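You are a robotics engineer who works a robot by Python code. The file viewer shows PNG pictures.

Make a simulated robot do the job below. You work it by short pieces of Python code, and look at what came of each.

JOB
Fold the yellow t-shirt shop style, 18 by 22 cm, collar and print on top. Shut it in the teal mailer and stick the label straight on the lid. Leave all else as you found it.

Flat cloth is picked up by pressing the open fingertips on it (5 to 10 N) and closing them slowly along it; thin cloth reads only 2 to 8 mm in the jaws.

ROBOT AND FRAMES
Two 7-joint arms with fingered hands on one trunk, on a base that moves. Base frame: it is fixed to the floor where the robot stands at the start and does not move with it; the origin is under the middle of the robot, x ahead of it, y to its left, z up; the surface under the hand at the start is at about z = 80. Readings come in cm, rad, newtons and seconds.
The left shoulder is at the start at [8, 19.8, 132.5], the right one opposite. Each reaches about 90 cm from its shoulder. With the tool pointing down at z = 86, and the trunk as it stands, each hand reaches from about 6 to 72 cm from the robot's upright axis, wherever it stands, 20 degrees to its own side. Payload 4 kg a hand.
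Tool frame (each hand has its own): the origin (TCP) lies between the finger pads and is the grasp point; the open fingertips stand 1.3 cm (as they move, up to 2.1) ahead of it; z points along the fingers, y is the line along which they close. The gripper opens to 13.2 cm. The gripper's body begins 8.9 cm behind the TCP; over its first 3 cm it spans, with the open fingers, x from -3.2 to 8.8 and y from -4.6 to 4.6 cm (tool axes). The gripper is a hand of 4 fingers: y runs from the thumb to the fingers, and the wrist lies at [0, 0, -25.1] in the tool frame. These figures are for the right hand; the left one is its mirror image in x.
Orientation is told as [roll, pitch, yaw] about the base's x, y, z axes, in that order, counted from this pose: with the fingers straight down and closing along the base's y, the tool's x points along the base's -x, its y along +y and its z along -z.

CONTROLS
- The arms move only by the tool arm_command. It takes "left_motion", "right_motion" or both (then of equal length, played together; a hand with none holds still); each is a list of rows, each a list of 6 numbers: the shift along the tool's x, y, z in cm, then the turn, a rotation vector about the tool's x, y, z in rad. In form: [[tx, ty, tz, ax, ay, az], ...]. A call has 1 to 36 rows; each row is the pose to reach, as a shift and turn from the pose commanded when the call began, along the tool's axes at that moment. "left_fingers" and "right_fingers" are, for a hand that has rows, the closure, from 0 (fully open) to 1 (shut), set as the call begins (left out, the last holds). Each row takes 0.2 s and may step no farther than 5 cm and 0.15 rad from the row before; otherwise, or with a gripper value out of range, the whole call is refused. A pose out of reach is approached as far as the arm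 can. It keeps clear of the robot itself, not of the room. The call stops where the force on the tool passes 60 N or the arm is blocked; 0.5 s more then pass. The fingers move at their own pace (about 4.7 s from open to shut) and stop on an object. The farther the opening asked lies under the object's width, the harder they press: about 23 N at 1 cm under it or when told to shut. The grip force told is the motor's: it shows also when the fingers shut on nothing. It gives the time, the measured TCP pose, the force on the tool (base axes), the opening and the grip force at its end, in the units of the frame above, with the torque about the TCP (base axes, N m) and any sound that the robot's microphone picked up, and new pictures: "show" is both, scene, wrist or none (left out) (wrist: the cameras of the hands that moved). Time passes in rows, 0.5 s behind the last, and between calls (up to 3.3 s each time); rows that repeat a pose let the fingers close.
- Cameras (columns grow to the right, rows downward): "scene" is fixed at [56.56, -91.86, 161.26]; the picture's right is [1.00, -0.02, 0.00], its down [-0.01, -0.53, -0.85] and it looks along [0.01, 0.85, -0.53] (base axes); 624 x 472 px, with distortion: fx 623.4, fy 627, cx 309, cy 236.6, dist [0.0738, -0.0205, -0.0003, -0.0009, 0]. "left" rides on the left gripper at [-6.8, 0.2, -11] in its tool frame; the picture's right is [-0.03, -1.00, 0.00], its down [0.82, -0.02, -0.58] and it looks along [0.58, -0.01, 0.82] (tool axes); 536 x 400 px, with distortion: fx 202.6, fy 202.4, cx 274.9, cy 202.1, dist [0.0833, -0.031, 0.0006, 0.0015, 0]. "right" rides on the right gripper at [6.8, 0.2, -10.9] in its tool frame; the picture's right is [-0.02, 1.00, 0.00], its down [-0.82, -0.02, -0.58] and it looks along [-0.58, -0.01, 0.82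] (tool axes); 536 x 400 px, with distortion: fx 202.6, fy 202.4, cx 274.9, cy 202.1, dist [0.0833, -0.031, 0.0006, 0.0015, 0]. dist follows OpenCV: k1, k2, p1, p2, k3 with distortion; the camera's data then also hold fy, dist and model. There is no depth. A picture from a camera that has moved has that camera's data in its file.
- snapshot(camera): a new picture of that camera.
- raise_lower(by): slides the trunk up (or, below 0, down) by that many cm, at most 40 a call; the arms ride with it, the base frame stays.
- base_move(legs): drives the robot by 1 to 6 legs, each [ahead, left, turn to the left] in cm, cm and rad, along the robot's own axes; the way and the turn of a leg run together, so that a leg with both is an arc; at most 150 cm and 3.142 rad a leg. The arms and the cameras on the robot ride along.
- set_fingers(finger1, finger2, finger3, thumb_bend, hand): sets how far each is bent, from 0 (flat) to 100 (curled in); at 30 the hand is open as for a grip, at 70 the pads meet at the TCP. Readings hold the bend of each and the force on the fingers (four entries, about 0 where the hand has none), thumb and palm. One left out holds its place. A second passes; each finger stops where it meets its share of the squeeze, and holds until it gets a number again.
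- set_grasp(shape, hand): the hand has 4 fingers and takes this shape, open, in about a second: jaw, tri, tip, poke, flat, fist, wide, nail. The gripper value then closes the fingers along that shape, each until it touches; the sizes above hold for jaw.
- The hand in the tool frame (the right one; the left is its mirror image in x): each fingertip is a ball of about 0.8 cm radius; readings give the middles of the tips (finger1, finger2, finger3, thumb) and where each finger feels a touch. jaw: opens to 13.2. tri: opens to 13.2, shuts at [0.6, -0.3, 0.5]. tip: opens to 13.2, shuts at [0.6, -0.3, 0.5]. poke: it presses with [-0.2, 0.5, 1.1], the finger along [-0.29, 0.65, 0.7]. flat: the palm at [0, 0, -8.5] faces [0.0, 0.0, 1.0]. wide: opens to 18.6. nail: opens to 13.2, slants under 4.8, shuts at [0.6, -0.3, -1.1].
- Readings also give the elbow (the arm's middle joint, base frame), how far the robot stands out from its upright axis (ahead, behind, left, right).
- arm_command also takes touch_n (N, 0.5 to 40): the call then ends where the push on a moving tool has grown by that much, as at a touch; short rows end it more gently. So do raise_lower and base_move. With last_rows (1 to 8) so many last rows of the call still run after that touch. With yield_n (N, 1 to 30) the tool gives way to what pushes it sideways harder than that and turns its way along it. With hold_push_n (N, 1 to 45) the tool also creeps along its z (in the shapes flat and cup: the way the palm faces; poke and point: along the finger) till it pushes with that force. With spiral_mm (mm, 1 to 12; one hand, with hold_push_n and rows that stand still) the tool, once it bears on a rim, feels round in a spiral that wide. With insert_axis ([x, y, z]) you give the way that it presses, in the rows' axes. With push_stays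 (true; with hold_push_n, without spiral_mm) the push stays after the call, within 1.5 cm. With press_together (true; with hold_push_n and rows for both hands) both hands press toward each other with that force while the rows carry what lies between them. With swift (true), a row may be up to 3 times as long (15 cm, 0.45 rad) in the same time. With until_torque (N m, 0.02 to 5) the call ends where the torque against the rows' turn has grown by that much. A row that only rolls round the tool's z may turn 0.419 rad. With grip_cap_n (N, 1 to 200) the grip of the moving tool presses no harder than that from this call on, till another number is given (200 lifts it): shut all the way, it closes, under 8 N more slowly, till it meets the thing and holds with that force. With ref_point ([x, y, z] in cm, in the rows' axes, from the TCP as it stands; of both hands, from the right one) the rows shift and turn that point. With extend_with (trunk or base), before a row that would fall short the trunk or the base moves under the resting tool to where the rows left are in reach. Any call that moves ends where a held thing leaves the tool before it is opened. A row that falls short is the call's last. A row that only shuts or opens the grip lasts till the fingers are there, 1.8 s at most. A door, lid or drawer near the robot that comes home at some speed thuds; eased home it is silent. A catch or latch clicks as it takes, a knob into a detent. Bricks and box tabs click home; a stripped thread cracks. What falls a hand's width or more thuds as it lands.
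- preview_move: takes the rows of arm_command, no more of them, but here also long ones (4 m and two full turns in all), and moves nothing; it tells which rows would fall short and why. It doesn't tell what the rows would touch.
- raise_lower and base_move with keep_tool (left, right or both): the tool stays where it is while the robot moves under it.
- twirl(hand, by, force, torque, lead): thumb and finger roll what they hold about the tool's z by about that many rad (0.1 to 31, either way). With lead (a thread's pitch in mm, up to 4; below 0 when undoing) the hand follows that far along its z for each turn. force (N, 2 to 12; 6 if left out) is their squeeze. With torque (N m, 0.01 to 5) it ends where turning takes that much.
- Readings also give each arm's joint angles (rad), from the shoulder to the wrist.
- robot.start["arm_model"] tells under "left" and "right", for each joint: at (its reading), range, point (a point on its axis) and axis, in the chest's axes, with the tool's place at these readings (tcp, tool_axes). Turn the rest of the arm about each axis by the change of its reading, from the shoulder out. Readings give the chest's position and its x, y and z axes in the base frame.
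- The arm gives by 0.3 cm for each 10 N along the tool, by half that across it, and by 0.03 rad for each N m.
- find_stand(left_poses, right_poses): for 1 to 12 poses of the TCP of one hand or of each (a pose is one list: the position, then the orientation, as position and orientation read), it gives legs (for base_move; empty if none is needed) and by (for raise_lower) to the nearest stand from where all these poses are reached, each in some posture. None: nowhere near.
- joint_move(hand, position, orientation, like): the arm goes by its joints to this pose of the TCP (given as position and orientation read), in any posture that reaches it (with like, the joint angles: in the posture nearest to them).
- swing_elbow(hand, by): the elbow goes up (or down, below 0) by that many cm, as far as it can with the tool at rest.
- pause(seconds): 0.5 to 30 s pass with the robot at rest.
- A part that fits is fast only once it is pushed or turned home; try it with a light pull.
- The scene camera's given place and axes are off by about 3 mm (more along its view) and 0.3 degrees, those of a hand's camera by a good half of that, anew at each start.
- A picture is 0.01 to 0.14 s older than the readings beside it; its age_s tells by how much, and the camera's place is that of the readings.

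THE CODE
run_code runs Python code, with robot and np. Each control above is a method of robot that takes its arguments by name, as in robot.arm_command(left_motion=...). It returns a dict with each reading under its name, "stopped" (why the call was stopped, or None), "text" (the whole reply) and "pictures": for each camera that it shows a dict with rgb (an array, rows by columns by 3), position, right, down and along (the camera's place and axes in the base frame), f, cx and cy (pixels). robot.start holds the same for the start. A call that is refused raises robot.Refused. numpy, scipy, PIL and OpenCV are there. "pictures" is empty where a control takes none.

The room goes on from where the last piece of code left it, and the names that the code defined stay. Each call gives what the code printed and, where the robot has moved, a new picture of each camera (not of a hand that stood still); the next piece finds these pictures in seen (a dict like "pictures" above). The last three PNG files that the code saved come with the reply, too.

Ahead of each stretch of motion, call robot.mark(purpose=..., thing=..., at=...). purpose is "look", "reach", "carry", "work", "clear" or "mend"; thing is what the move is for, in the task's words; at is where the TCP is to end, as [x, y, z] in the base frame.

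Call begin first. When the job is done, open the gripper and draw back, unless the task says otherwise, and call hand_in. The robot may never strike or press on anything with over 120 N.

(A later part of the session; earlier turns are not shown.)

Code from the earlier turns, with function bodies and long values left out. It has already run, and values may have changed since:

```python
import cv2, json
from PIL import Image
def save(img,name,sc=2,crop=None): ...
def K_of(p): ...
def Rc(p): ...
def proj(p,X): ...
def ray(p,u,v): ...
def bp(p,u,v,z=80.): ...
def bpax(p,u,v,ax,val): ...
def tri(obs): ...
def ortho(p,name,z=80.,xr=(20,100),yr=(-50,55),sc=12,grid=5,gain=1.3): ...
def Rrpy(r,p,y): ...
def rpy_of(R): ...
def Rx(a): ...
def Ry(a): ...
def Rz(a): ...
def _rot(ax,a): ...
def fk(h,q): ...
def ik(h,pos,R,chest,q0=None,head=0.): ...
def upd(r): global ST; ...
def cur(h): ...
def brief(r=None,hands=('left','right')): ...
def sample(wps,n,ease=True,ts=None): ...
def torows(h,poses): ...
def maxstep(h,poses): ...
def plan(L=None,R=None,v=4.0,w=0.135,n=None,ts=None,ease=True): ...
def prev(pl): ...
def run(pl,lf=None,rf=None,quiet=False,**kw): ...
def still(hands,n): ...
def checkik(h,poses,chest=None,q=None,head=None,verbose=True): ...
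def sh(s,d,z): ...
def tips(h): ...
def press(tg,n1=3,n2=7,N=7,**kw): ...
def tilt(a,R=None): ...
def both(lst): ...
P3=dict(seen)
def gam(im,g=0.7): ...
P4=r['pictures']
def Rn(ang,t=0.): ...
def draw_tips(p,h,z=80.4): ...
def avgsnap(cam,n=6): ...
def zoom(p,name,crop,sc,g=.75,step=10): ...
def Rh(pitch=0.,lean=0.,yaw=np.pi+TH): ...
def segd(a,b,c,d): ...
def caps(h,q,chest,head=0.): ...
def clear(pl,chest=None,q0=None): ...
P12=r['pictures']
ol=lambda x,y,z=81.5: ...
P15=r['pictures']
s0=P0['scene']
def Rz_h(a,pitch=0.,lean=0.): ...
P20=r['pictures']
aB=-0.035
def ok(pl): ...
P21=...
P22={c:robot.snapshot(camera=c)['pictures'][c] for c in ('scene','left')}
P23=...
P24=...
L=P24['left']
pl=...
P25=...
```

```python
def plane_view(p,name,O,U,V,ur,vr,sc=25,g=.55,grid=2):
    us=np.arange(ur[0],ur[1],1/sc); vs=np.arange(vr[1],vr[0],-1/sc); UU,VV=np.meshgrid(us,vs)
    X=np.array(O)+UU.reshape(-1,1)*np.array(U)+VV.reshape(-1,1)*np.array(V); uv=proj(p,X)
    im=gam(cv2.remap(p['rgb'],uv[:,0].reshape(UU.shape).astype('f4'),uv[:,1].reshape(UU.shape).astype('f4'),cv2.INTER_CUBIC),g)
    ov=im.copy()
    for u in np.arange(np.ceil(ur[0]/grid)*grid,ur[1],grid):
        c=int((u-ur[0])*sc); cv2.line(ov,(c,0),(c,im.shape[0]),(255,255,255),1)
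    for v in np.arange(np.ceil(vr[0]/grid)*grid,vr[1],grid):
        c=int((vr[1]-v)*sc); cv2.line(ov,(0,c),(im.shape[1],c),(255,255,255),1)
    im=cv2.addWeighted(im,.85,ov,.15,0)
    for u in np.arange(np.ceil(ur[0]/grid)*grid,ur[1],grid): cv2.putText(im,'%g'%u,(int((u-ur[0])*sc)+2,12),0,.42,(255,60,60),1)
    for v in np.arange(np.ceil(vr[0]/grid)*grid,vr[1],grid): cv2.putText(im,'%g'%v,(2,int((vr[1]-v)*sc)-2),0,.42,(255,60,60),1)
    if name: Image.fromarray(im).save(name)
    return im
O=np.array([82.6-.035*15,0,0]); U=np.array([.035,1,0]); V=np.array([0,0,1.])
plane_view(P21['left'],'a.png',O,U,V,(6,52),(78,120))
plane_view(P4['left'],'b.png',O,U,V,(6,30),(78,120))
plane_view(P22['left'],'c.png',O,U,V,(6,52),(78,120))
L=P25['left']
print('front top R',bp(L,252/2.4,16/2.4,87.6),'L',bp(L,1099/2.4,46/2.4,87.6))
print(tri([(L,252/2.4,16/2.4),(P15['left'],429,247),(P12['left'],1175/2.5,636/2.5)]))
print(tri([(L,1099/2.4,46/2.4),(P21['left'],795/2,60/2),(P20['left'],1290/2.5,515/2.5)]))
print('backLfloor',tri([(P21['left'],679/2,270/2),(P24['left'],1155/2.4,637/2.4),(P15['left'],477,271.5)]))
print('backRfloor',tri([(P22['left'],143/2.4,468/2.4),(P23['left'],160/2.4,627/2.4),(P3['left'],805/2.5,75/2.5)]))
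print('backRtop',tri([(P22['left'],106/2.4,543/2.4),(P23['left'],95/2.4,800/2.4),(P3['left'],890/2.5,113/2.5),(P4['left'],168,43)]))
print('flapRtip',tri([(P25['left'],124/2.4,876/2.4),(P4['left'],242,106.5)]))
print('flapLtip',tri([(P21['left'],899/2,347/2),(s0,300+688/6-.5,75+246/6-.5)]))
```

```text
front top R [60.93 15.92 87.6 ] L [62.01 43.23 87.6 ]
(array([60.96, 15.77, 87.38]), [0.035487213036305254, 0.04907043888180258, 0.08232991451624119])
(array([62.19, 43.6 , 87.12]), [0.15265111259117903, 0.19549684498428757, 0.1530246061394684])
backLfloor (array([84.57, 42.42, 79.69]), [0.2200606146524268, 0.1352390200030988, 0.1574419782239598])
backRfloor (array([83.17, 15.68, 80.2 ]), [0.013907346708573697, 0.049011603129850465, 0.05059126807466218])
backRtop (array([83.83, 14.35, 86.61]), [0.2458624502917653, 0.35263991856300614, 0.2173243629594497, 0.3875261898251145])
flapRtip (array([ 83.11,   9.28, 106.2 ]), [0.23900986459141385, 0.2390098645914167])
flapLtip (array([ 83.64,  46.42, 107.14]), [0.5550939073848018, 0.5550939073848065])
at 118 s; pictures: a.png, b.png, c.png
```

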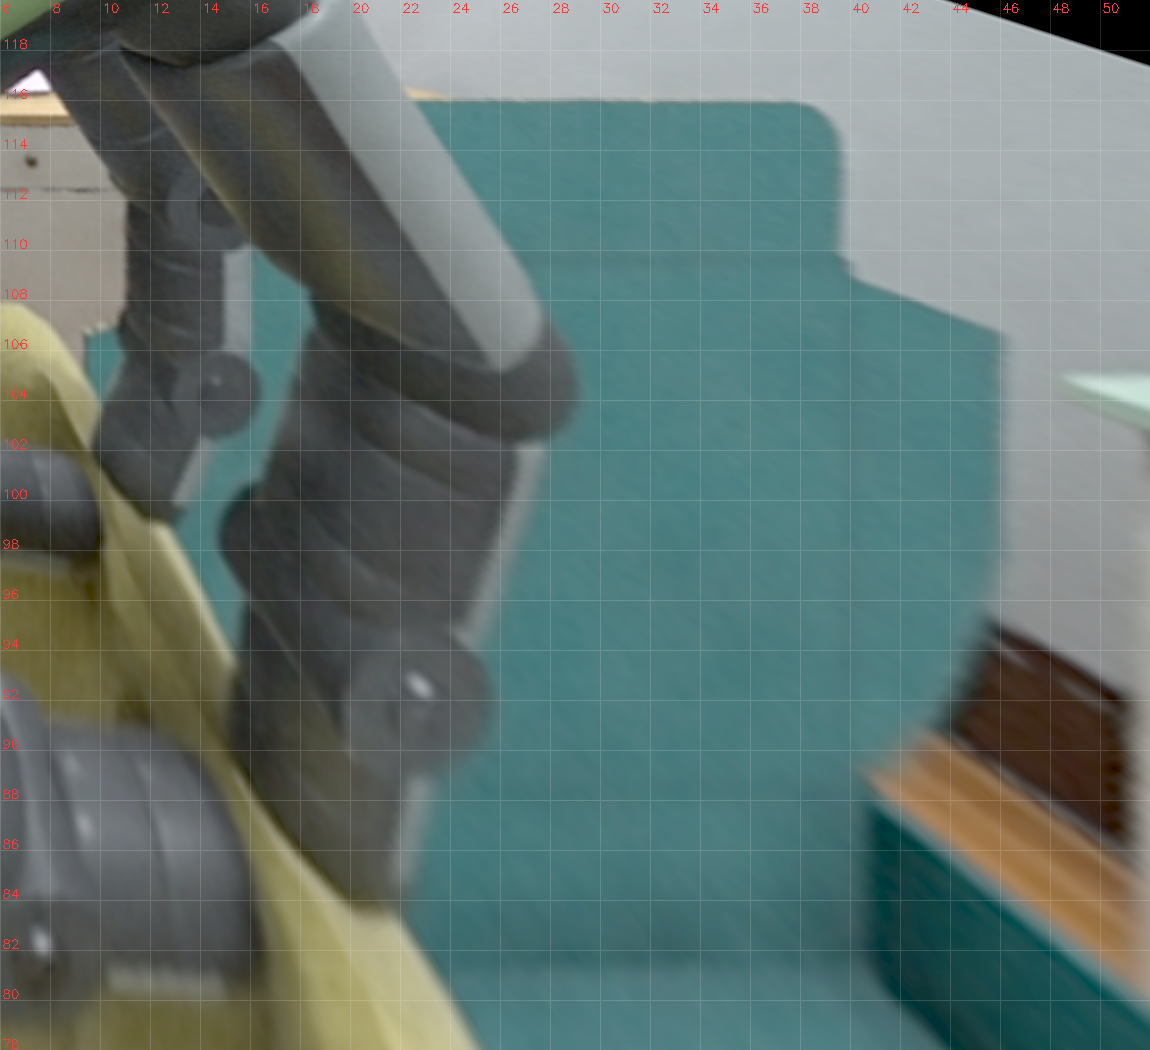

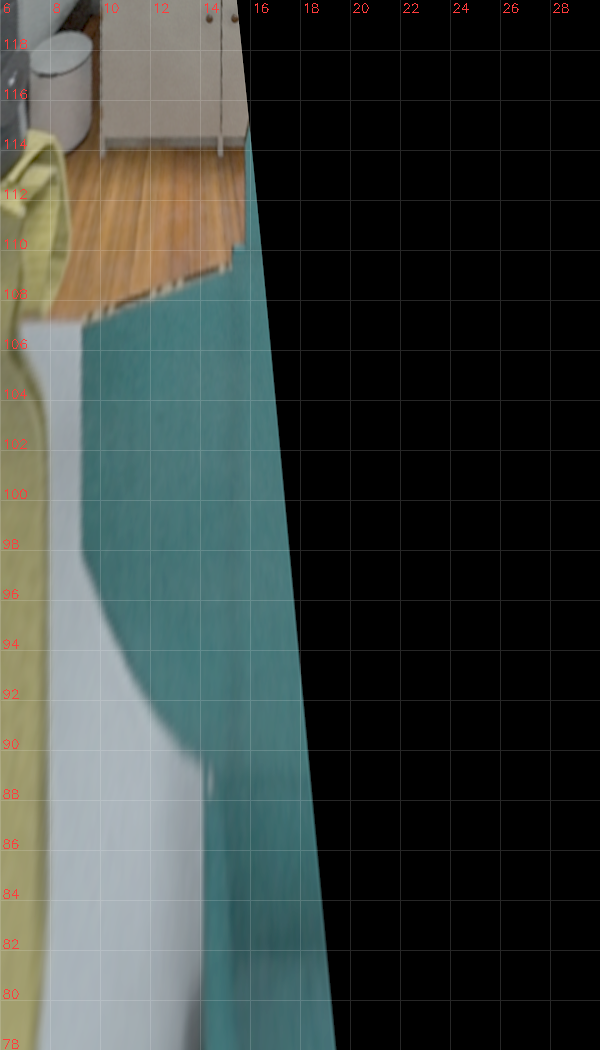

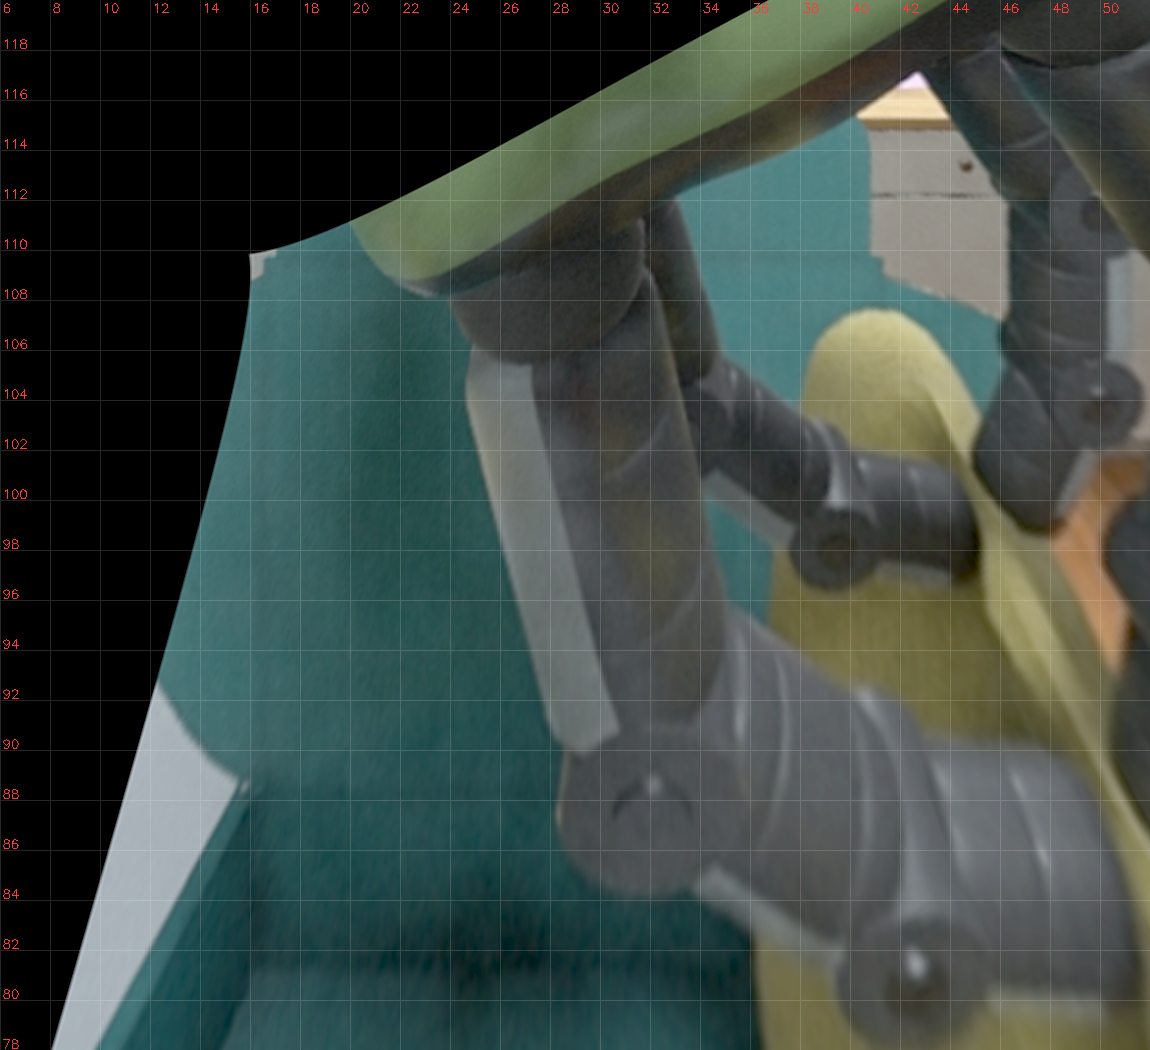

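```python
BY=-0.04
bx=np.array([np.cos(BY),np.sin(BY),0]); by=np.array([-np.sin(BY),np.cos(BY),0]); ez=np.array([0,0,1.])
HC=np.array([83.75,28.55,87.5])
def lidpt(r,d,s,th=np.pi/2):
    """r along the lid from the hinge, d off its inner face, s along the hinge; th lid angle from shut"""
    er=-bx*np.cos(th)+ez*np.sin(th); ed=-bx*np.sin(th)-ez*np.cos(th)
    return HC+r*er+d*ed+s*by
def fork(h,phi,r=17.,d=3.5,pitch=.45,th=np.pi/2,hw=12.95):
    sg=1 if h=='left' else -1
    tip=lidpt(r,d*np.sin(phi),sg*(hw+d*np.cos(phi)),th)
    roll=np.arctan2(np.sin(phi),np.cos(phi)*np.cos(pitch))
    R=Rz(BY)@Ry(-(pitch+np.pi/2-th))@Rrpy(0,0,np.pi/2+sg*roll)
    return tip-0.5*R[:,2],R
preL=fork('left',0,r=22.7,d=4.3); preR=fork('right',0,r=22.7,d=4.3); print(preL[0],preR[0])
pl=plan(L=[([74,40.5,108],Rz(BY)@Ry(-.4)@Rrpy(0,0,2.2)),([79.5,45.6,110.8],Rz(BY)@Ry(-.45)@Rrpy(0,0,1.65)),preL],
        R=[([72,9,105.5],Rz(BY)@Ry(-.38)@Rrpy(0,0,2.2)),([78.3,11.2,110.6],Rz(BY)@Ry(-.45)@Rrpy(0,0,1.65)),preR],ts=[0,1.6,2.7,3.4])
Q=clear(pl)
seq={h:[fork(h,0,r=r_) for r_ in (20,17)]+[fork(h,p) for p in np.linspace(0.25,2.0,8)]+[fork(h,1.6,th=t,pitch=.25) for t in (1.4,1.2,1.0,.8,.6)] for h in ('left','right')}
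Q2=clear(seq,q0={h:Q[h][-1] for h in Q}); print(Q2['left'][:,4],Q2['right'][:,4])
robot.mark(purpose='reach',thing='teal mailer side flaps',at=[float(a) for a in preR[0]])
if ok(pl):
    r=run(pl,lf=0.72,rf=0.72,show='both'); P26=r['pictures']
    save(gam(P26['left']['rgb'],.6),'l.png',2.4); save(gam(P26['right']['rgb'],.6),'r.png',2.4); zoom(P26['scene'],'s.png',(340,40,480,300),4,.6)
```

```text
[ 84.22  45.79 110.65] [ 82.84  11.32 110.65]
left err [0. 0. 0. 0. 0. 0. 0. 0. 0. 0. 0. 0. 0. 0. 0. 0. 0. 0. 0.] qend [-0.01  0.71  0.67  0.75  2.45  2.08 -0.73]
right err [0. 0. 0. 0. 0. 0. 0. 0. 0. 0. 0. 0. 0. 0. 0. 0. 0. 0. 0.] qend [-0.08  0.68  0.64  0.86  2.33  2.16 -0.65]
clear [11.8 12.4 13.4 14.5 15.8 17.2 18.7 20.2 21.3 22.  22.2 22.3 22.4 22.5
 22.5 22.5 22.5 22.5 22.5]
left err [0. 0. 0. 0. 0. 0. 0. 0. 0. 0. 0. 0. 0. 0. 0.] qend [-0.14 -0.35  0.28  1.88  2.8   0.68  1.6 ]
right err [0. 0. 0. 0. 0. 0. 0. 0. 0. 0. 0. 0. 0. 0. 0.] qend [-0.37 -0.28  0.18  1.91  2.31  0.84  2.01]
clear [20.9 20.9 21.  21.2 19.7 17.2 14.8 12.8 11.2 10.  12.1 12.1 12.1 12.1
 12.1]
[2.48 2.52 2.49 2.47 2.45 2.43 2.41 2.39 2.38 2.38 2.33 2.44 2.59 2.73
 2.8 ] [2.37 2.41 2.39 2.36 2.34 2.31 2.3  2.28 2.27 2.27 2.22 2.29 2.39 2.44
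 2.31]
19 rows: every row is in reach
left fingertips at the last pose, as now bent (base frame): [[82.8, 47.6, 109.4], [82.7, 44.0, 109.4], [86.3, 43.9, 111.1], [86.4, 47.5, 111.1]]
right fingertips at the last pose, as now bent (base frame): [[79.6, 9.7, 108.7], [79.7, 13.3, 108.7], [86.4, 13.0, 111.9], [86.3, 9.3, 111.9]]
t 122.7 stopped None base [9.46, 27.2, -0.001] chest [9.66, 27.06, 132.29]
  left [84.32, 45.78, 110.71] [-0.45, -0.004, 1.532] F [2.9, 0.7, -2.0] gap 3.67 grip 0.0 ff [0.0, 0.0, 0.0, 0.0, 0.1, 0.1]
  right [82.82, 11.44, 110.73] [-0.452, 0.002, 1.531] F [-2.5, -1.1, 2.3] gap 3.67 grip 0.1 ff [0.0, 0.0, 0.0, 0.1, 0.0, 0.0]
at 123 s; pictures: scene, right, left, l.png, r.png, s.png
```

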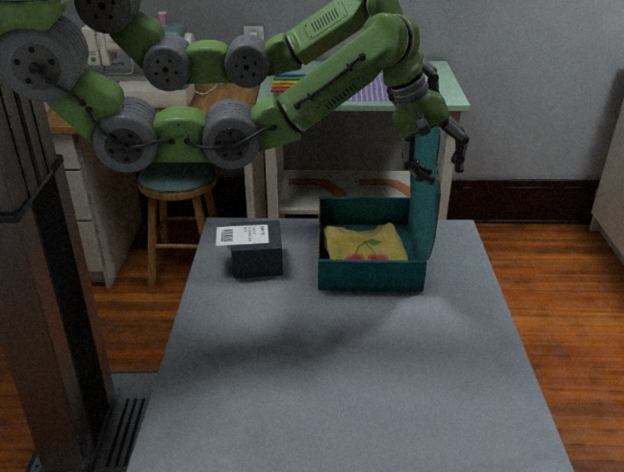

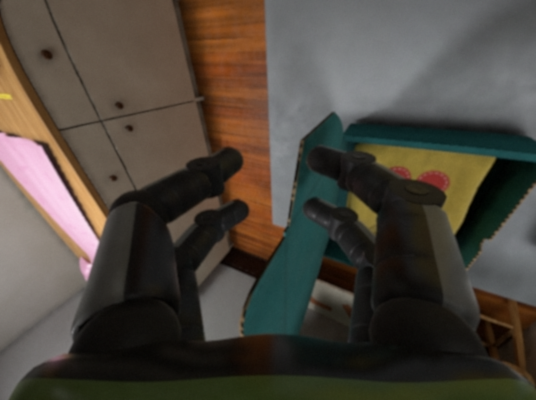

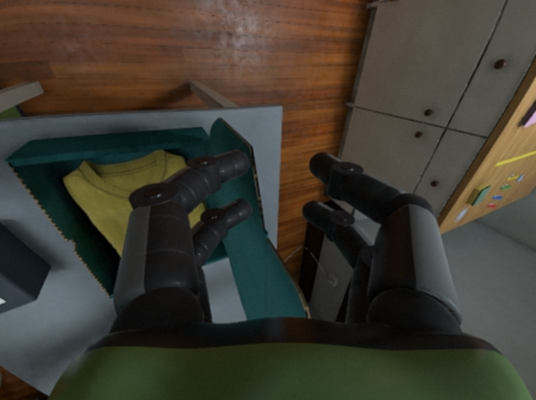

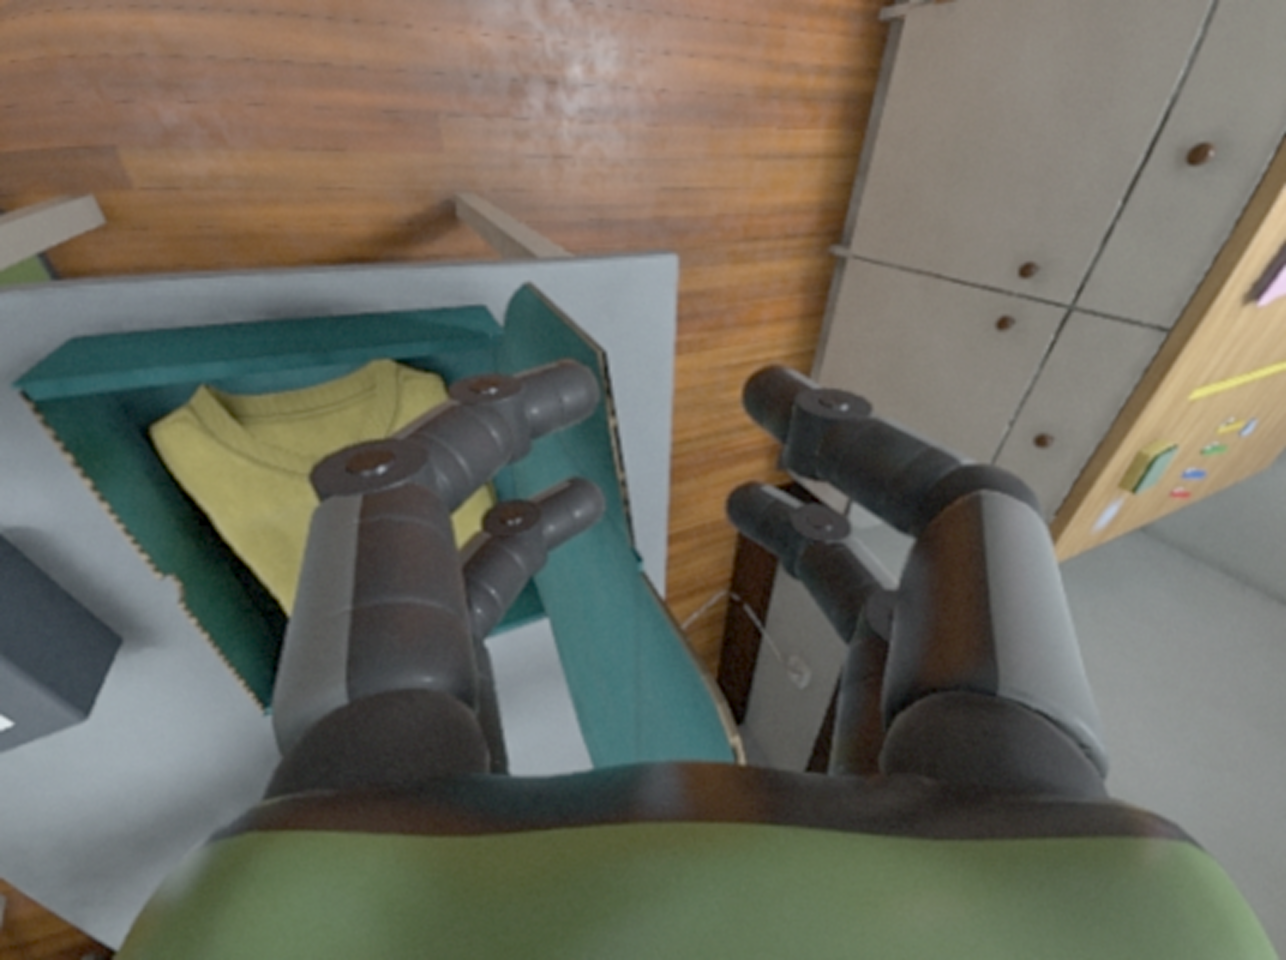

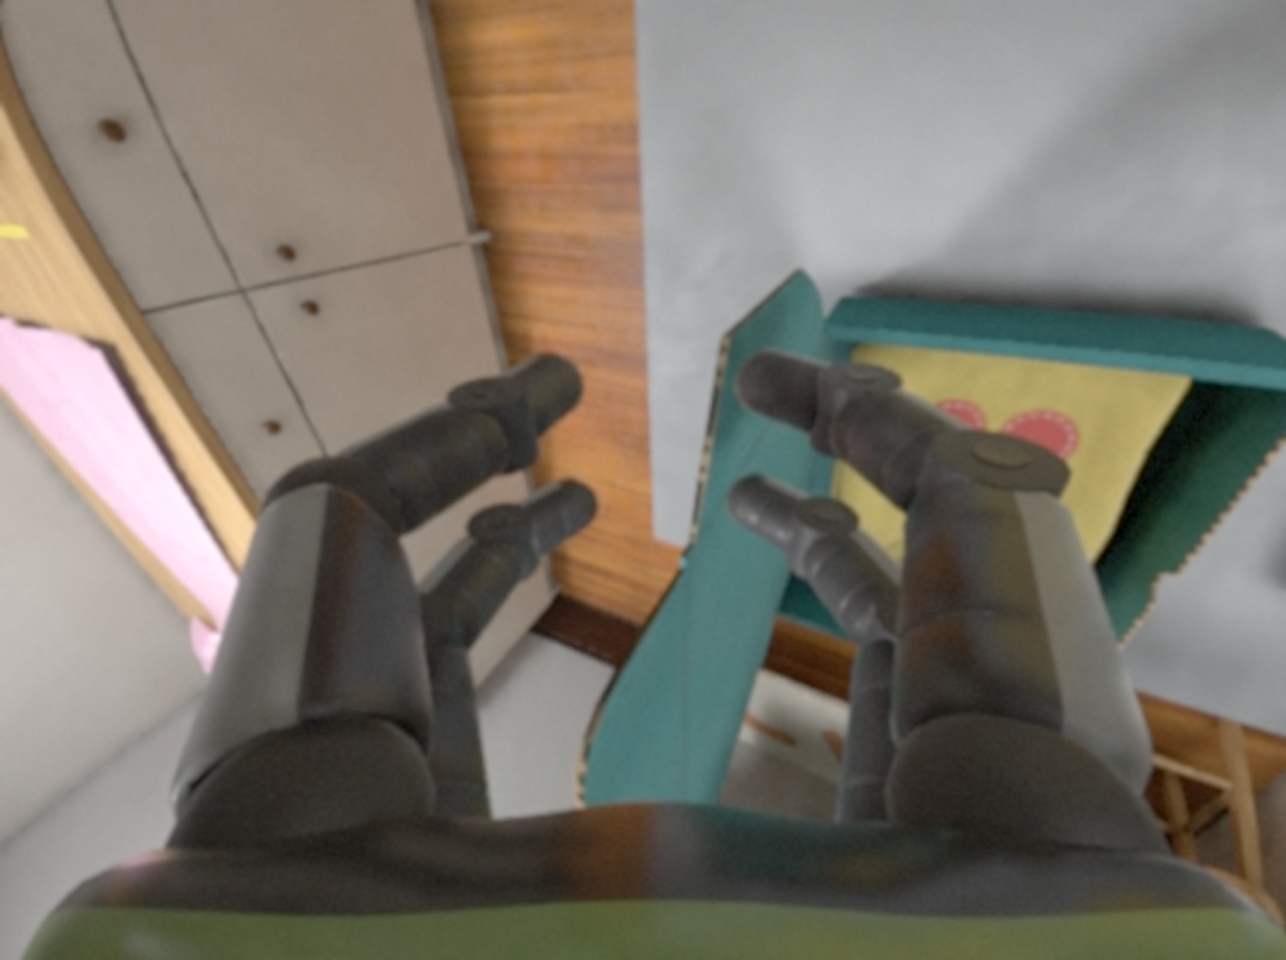

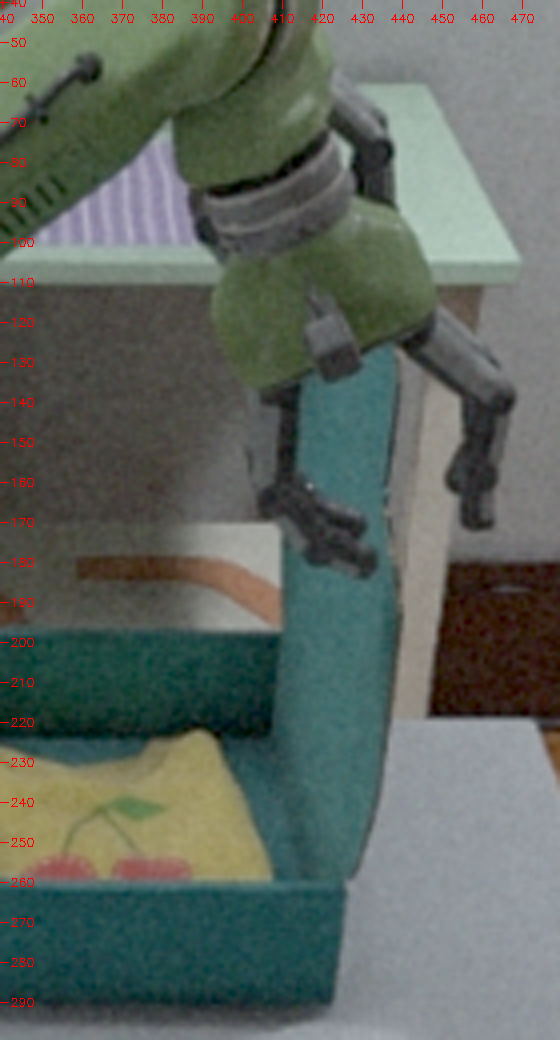

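```python
L,Rr=P26['left'],P26['right']; k=1/2.4
def f24(p,a,b): return (p,(a+.5)*k-.5,(b+.5)*k-.5)
def show(n,o):
    X,e=tri(o); d=X-HC; print(n,X,'box',np.array([d@bx,d@by,d[2]]),np.round(e,2))
show('flapL tip',[f24(L,603,352),(P21['left'],899/2,347/2)])
show('flapL shoulder',[f24(L,528,284),(P21['left'],808/2,311/2)])
show('flapL root',[f24(L,638,555),(P21['left'],889/2,375/2),f24(P22['left'],671,640)])
show('flapR tip',[f24(Rr,726,333),(P4['left'],242,106.5),f24(P25['left'],124,876)])
show('flapR shoulder',[f24(Rr,802,270),(P4['left'],202,94)])
show('flapR root',[f24(Rr,688,552),(P4['left'],253,23)])
show('frontL top',[f24(L,18,384),f24(P25['left'],1099,46),(P21['left'],795/2,60/2)])
show('frontR top',[f24(L,268,715),f24(P25['left'],252,16),(P15['left'],429,247)])
show('backR top',[f24(Rr,826,325),f24(P22['left'],106,543),f24(P3['left'],890*2.4/2.5,113*2.4/2.5)])
show('backL top',[f24(L,503,334),(P21['left'],721/2,291/2)])
show('neck near',[f24(L,204,386),f24(P25['left'],884,165)])
show('neck far',[f24(L,388,359),f24(P25['left'],843,353)])
show('shoulder near',[f24(L,149,430),f24(P25['left'],872,84)])
show('fold near',[f24(Rr,1192,378),f24(P25['left'],393,118)])
print('fold far',bp(*f24(Rr,853,348),82))
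def overlay(p,name,segs,sc=2.4):
    im=cv2.resize(gam(p['rgb'],.6),None,fx=sc,fy=sc,interpolation=cv2.INTER_CUBIC)
    for a,b in segs:
        uv=proj(p,np.linspace(a,b,20)); uv=((uv+.5)*sc-.5).astype(int)
        for u,v in uv: cv2.circle(im,(int(u),int(v)),1,(255,0,0),-1)
    Image.fromarray(im).save(name)
def lidsegs(th=np.pi/2):
    return [(lidpt(0,0,s,th),lidpt(22.1,0,s,th)) for s in (-12.95,12.95)]+[(lidpt(r_,0,-12.95,th),lidpt(r_,0,12.95,th)) for r_ in (0,22.1)]
overlay(L,'l.png',lidsegs()+[(lidpt(10.5,0,19.05),lidpt(19.4,0,19.05))]); overlay(Rr,'r.png',lidsegs()+[(lidpt(10.5,0,-19.05),lidpt(19.4,0,-19.05))])
```

```text
flapL tip [ 84.37  47.24 106.35] box [-0.13 18.7  18.85] [0.09 0.09]
flapL shoulder [84.5  47.04 96.67] box [ 0.01 18.5   9.17] [0.04 0.04]
flapL root [ 84.08  41.13 109.06] box [-0.17 12.58 21.56] [0.16 0.28 0.17]
flapR tip [ 82.85   9.42 106.29] box [ -0.13 -19.15  18.79] [0.17 0.27 0.27]
flapR shoulder [82.28  9.3  98.12] box [ -0.7  -19.29  10.62] [0.03 0.03]
flapR root [ 82.44  15.28 109.88] box [ -0.78 -13.31  22.38] [0.15 0.15]
frontL top [62.16 43.08 87.7 ] box [-22.15  13.66   0.2 ] [0.13 0.18 0.08]
frontR top [60.96 15.64 87.47] box [-22.26 -13.81  -0.03] [0.31 0.17 0.15]
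backR top [83.04 14.62 87.46] box [ -0.15 -13.95  -0.04] [0.39 0.52 0.42]
backL top [84.19 42.17 88.03] box [-0.1  13.62  0.53] [0.11 0.11]
neck near [66.49 39.5  81.44] box [-17.68  10.25  -6.06] [0.13 0.13]
neck far [76.53 39.86 81.62] box [-7.67 11.01 -5.88] [0.5 0.5]
shoulder near [63.33 37.71 82.6 ] box [-20.77   8.34  -4.9 ] [0.05 0.05]
fold near [63.87 17.65 83.93] box [-19.43 -11.68  -3.57] [0.21 0.21]
fold far [81.33 17.85 82.  ]
at 123 s; pictures: l.png, r.png
```

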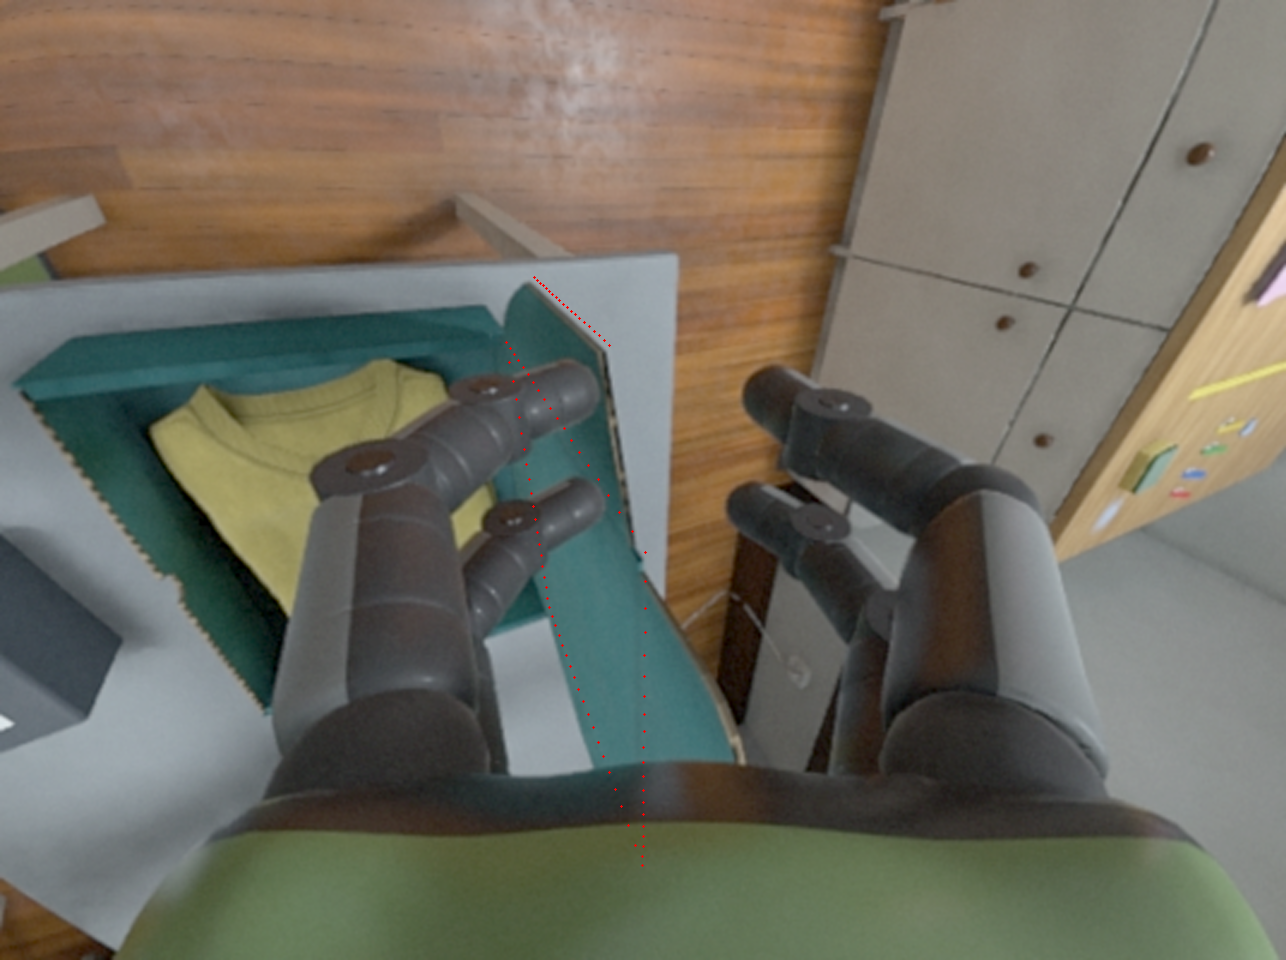

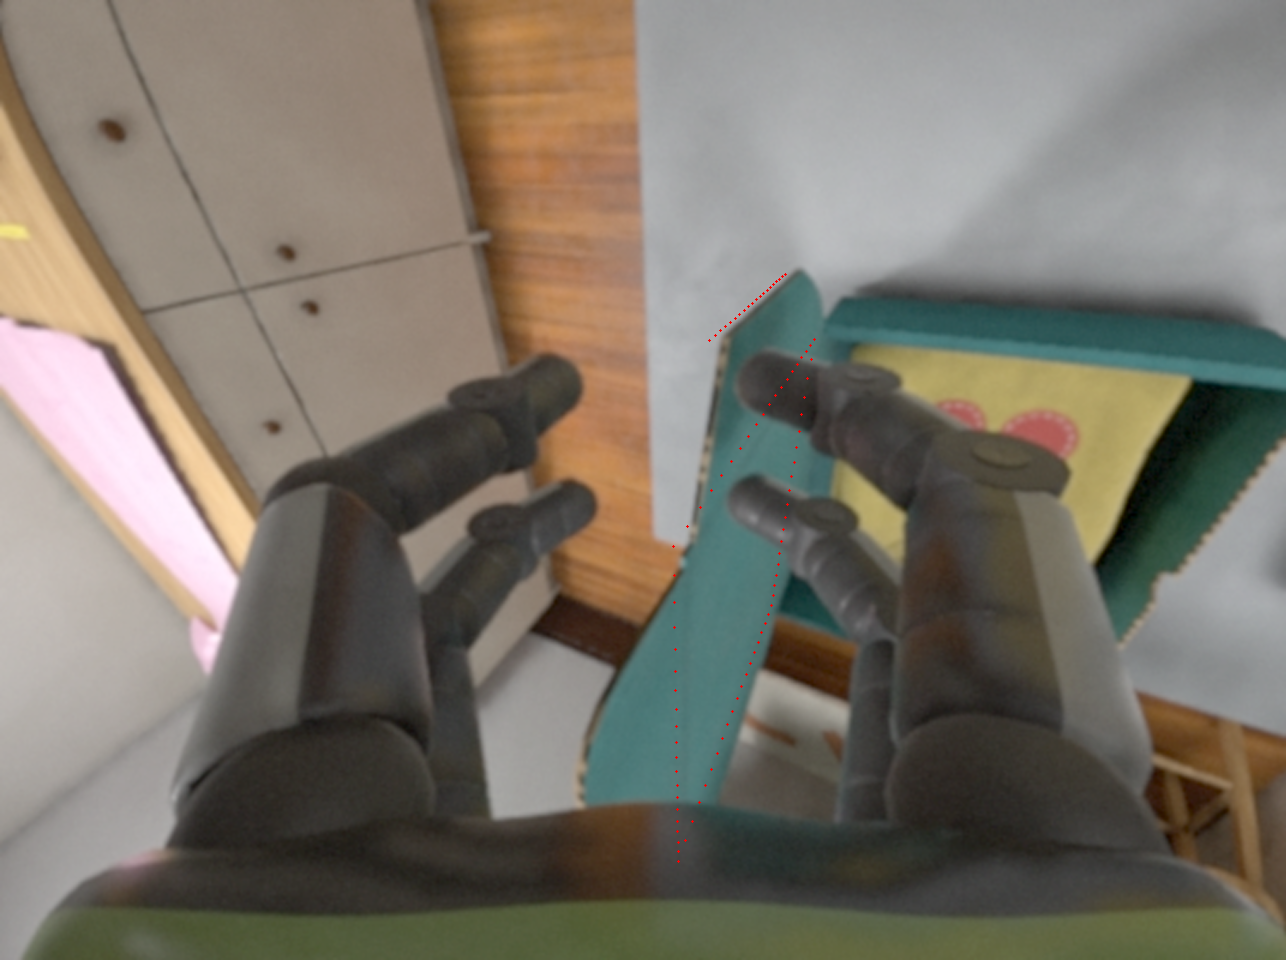

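```python
HC=np.array([83.55,28.4,87.5])
HW=12.85
robot.mark(purpose='reach',thing='teal mailer side flaps',at=[float(a) for a in fork('right',0,r=16.8,hw=HW)[0]])
pl=plan(L=[fork('left',0,r=16.8,hw=HW)],R=[fork('right',0,r=16.8,hw=HW)],n=5)
if ok(pl): r=run(pl,lf=0.8,rf=0.8)
phis=np.r_[0,0.03,np.interp(np.linspace(0,1,17)[1:],[0,.12,.88,1],[0.03,.2,1.83,1.98])]
pl={h:[fork(h,p,r=16.8,hw=HW) for p in phis] for h in ('left','right')}
print([maxstep(h,pl[h]) for h in pl])
robot.mark(purpose='work',thing='teal mailer side flaps',at=[float(a) for a in pl['right'][-1][0]])
if ok(pl):
    r=run(pl,lf=0.925,rf=0.925,show='both'); P27=r['pictures']
    save(gam(P27['left']['rgb'],.6),'l.png',2.4); save(gam(P27['right']['rgb'],.6),'r.png',2.4); zoom(P27['scene'],'s.png',(300,40,480,300),4,.6)
```

```text
5 rows: every row is in reach
left fingertips at the last pose, as now bent (base frame): [[81.9, 46.6, 103.1], [81.8, 43.0, 103.1], [86.5, 42.8, 105.4], [86.7, 46.4, 105.4]]
right fingertips at the last pose, as now bent (base frame): [[80.4, 10.3, 103.2], [80.5, 13.9, 103.2], [85.3, 13.7, 105.5], [85.3, 10.0, 105.4]]
t 124.9 stopped None base [9.46, 27.2, -0.001] chest [9.65, 27.06, 132.29]
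  left [83.96, 44.72, 104.69] [-0.45, -0.004, 1.532] F [4.4, 0.6, 0.1] gap 2.58 grip 0.1 ff [0.0, 0.0, 0.0, 0.0, 0.0, 0.1]
  right [82.66, 11.98, 104.75] [-0.452, 0.002, 1.531] F [-1.9, -2.3, 2.3] gap 2.48 grip 0.0 ff [0.0, 0.1, 0.0, 0.1, 0.0, 0.1]
[(np.float64(0.468810011025853), 0.14626019090938885), (np.float64(0.4688100110258478), 0.1462601909093888)]
18 rows: every row is in reach
left fingertips at the last pose, as now bent (base frame): [[79.9, 37.4, 104.0], [82.9, 38.6, 105.4], [81.7, 42.6, 104.7], [78.7, 41.4, 103.3]]
right fingertips at the last pose, as now bent (base frame): [[79.2, 19.8, 103.9], [82.1, 18.3, 105.4], [80.6, 14.5, 104.7], [77.6, 15.9, 103.3]]
t 128.9 stopped stopped in row 16 (left hand): the held thing left the tool; the commanded pose is now the measured one base [9.46, 27.2, -0.001] chest [9.61, 27.08, 132.29]
  left [80.33, 41.05, 104.9] [0.058, 0.44, -3.058] F [3.2, 3.4, -1.0] gap 1.09 grip 0.0 ff [0.0, 0.4, 0.1, 0.0, 2.9, 0.0]
  right [79.36, 15.95, 104.95] [0.054, -0.442, -0.168] F [-1.7, -3.4, 2.0] gap 1.09 grip 0.1 ff [0.1, 0.1, 0.0, 0.0, 2.5, 0.0]
at 129 s; pictures: scene, right, left, l.png, r.png, s.png
```

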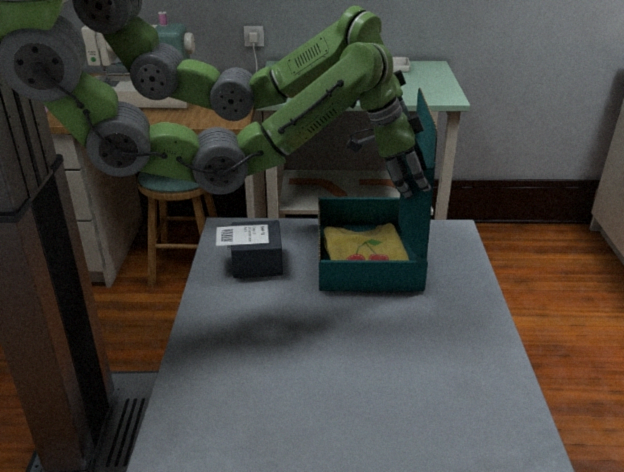

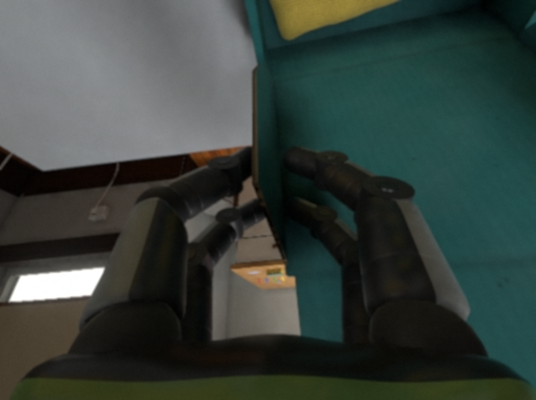

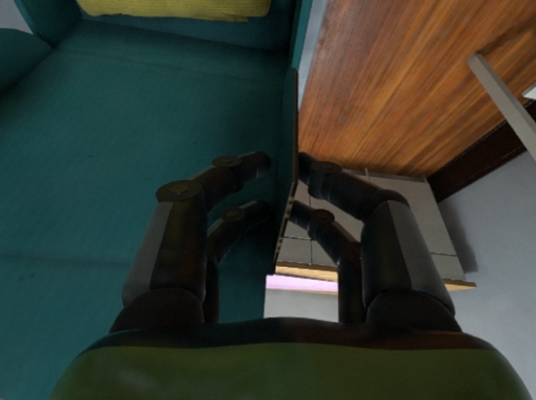

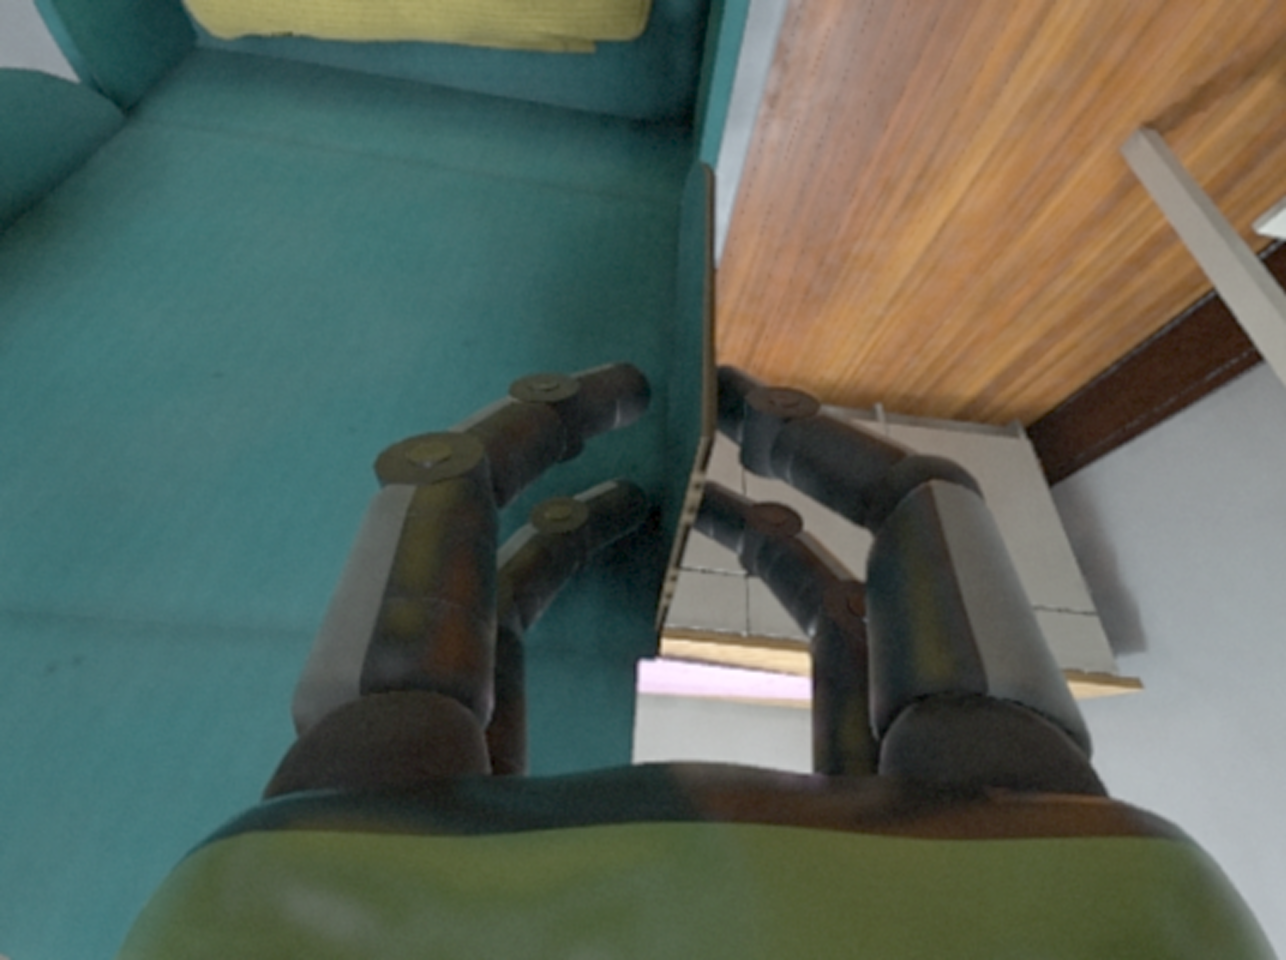

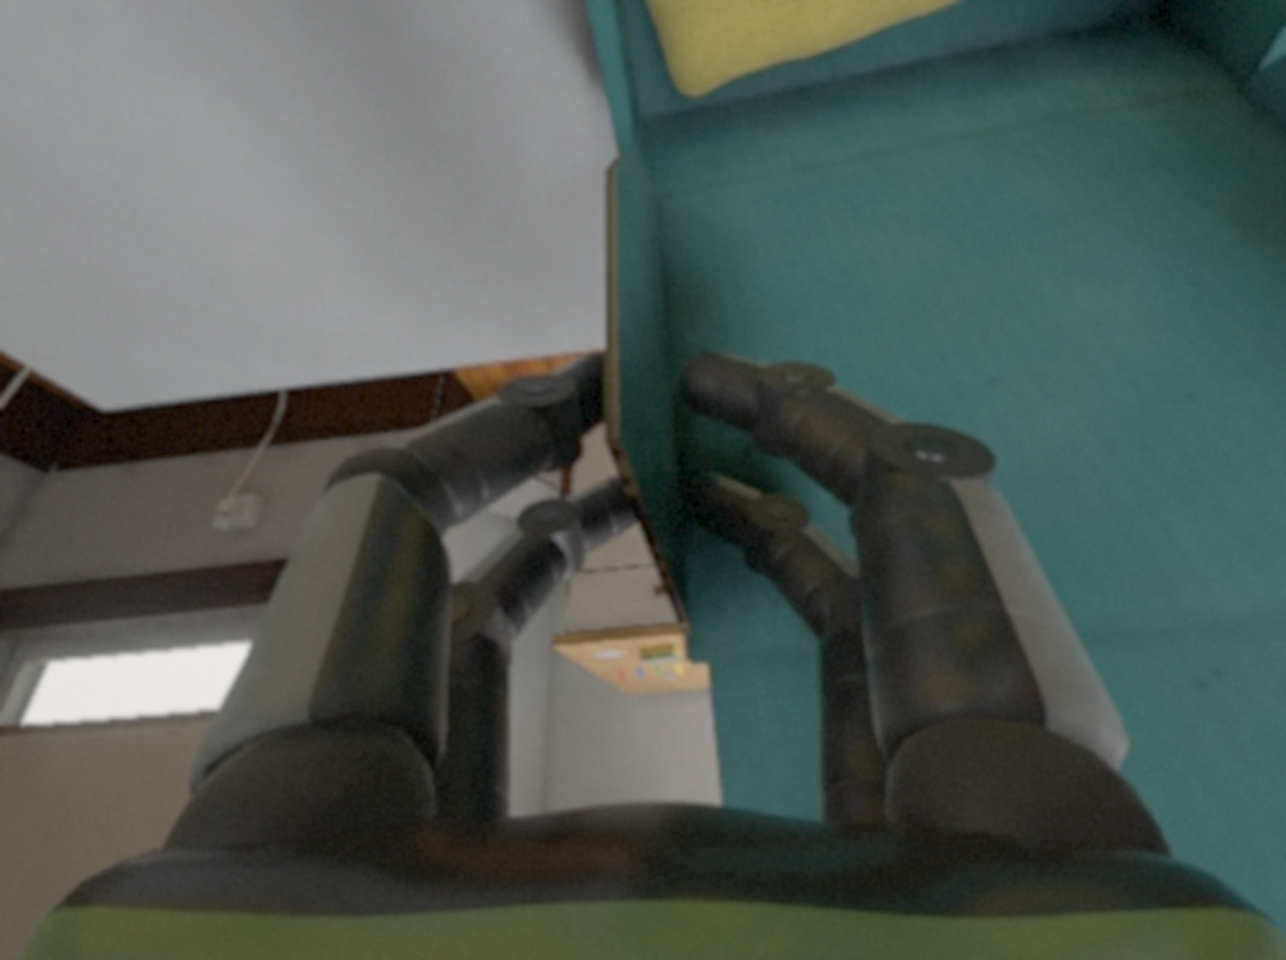

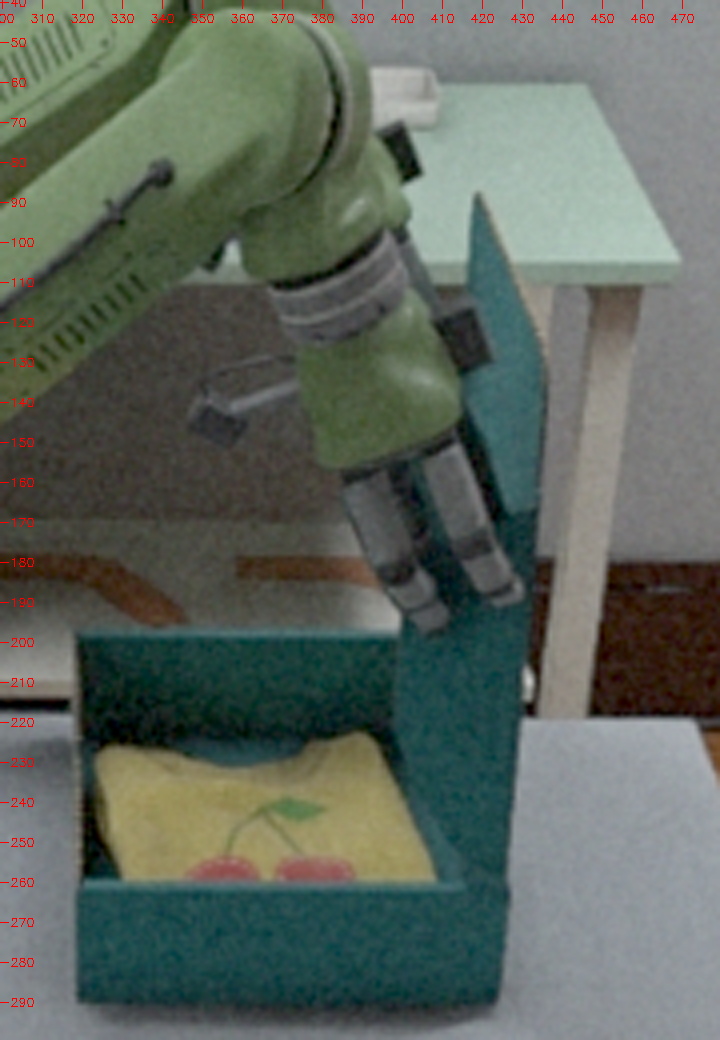

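```python
HC=np.array([83.6,28.5,87.5])
phis=[1.85,1.97,2.08,2.17,2.22]
pl={h:[fork(h,p,r=16.8,hw=HW,d=3.5+.4*(i+1)/5) for i,p in enumerate(phis)] for h in ('left','right')}
if ok(pl): r=run(pl,show='both'); P28=r['pictures']
phis=[2.12,2.0,1.87,1.75,1.66,1.62]
pl={h:[fork(h,p,r=16.8,hw=HW,d=3.9-.3*(i+1)/6) for i,p in enumerate(phis)] for h in ('left','right')}
if ok(pl):
    r=run(pl,show='both'); P29=r['pictures']
    save(np.hstack([gam(P28['left']['rgb'],.6)[:,120:420],gam(P28['right']['rgb'],.6)[:,120:420]]),'a.png',2.2)
    save(np.hstack([gam(P29['left']['rgb'],.6)[:,120:420],gam(P29['right']['rgb'],.6)[:,120:420]]),'b.png',2.2)
```

```text
5 rows: every row is in reach
left fingertips at the last pose, as now bent (base frame): [[80.1, 37.1, 103.9], [82.9, 38.9, 105.3], [81.7, 41.0, 104.7], [78.9, 39.3, 103.3]]
right fingertips at the last pose, as now bent (base frame): [[79.4, 20.2, 103.9], [82.0, 18.2, 105.2], [80.6, 16.1, 104.6], [77.9, 18.1, 103.1]]
t 130.4 stopped None base [9.46, 27.2, -0.001] chest [9.62, 27.07, 132.29]
  left [80.69, 39.08, 104.72] [0.267, 0.37, -2.529] F [0.4, 4.3, -1.1] gap 1.02 grip 0.2 ff [0.1, 0.5, 0.1, 0.0, 2.3, 0.1]
  right [79.88, 18.12, 104.71] [0.265, -0.37, -0.691] F [1.2, -3.9, 0.1] gap 0.99 grip 0.1 ff [0.0, 0.0, 0.0, 0.1, 2.3, 0.1]
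6 rows: every row is in reach
left fingertips at the last pose, as now bent (base frame): [[78.9, 40.1, 103.6], [82.1, 39.9, 105.1], [82.1, 42.5, 105.1], [78.9, 42.5, 103.5]]
right fingertips at the last pose, as now bent (base frame): [[77.9, 17.4, 103.5], [81.2, 17.2, 105.1], [81.0, 14.6, 105.0], [77.7, 15.0, 103.5]]
t 132.0 stopped None base [9.46, 27.2, -0.001] chest [9.63, 27.07, 132.29]
  left [80.3, 41.32, 104.77] [0.018, 0.447, -3.138] F [4.1, 1.0, -1.7] gap 1.02 grip 0.0 ff [0.1, 0.1, 0.1, 0.0, 0.8, 0.0]
  right [79.26, 16.0, 104.75] [0.026, -0.452, -0.084] F [-0.5, -0.2, 0.3] gap 1.05 grip 0.0 ff [0.0, 0.0, 0.0, 0.0, 0.9, 0.0]
at 132 s; pictures: scene, right, left, a.png, b.png
```

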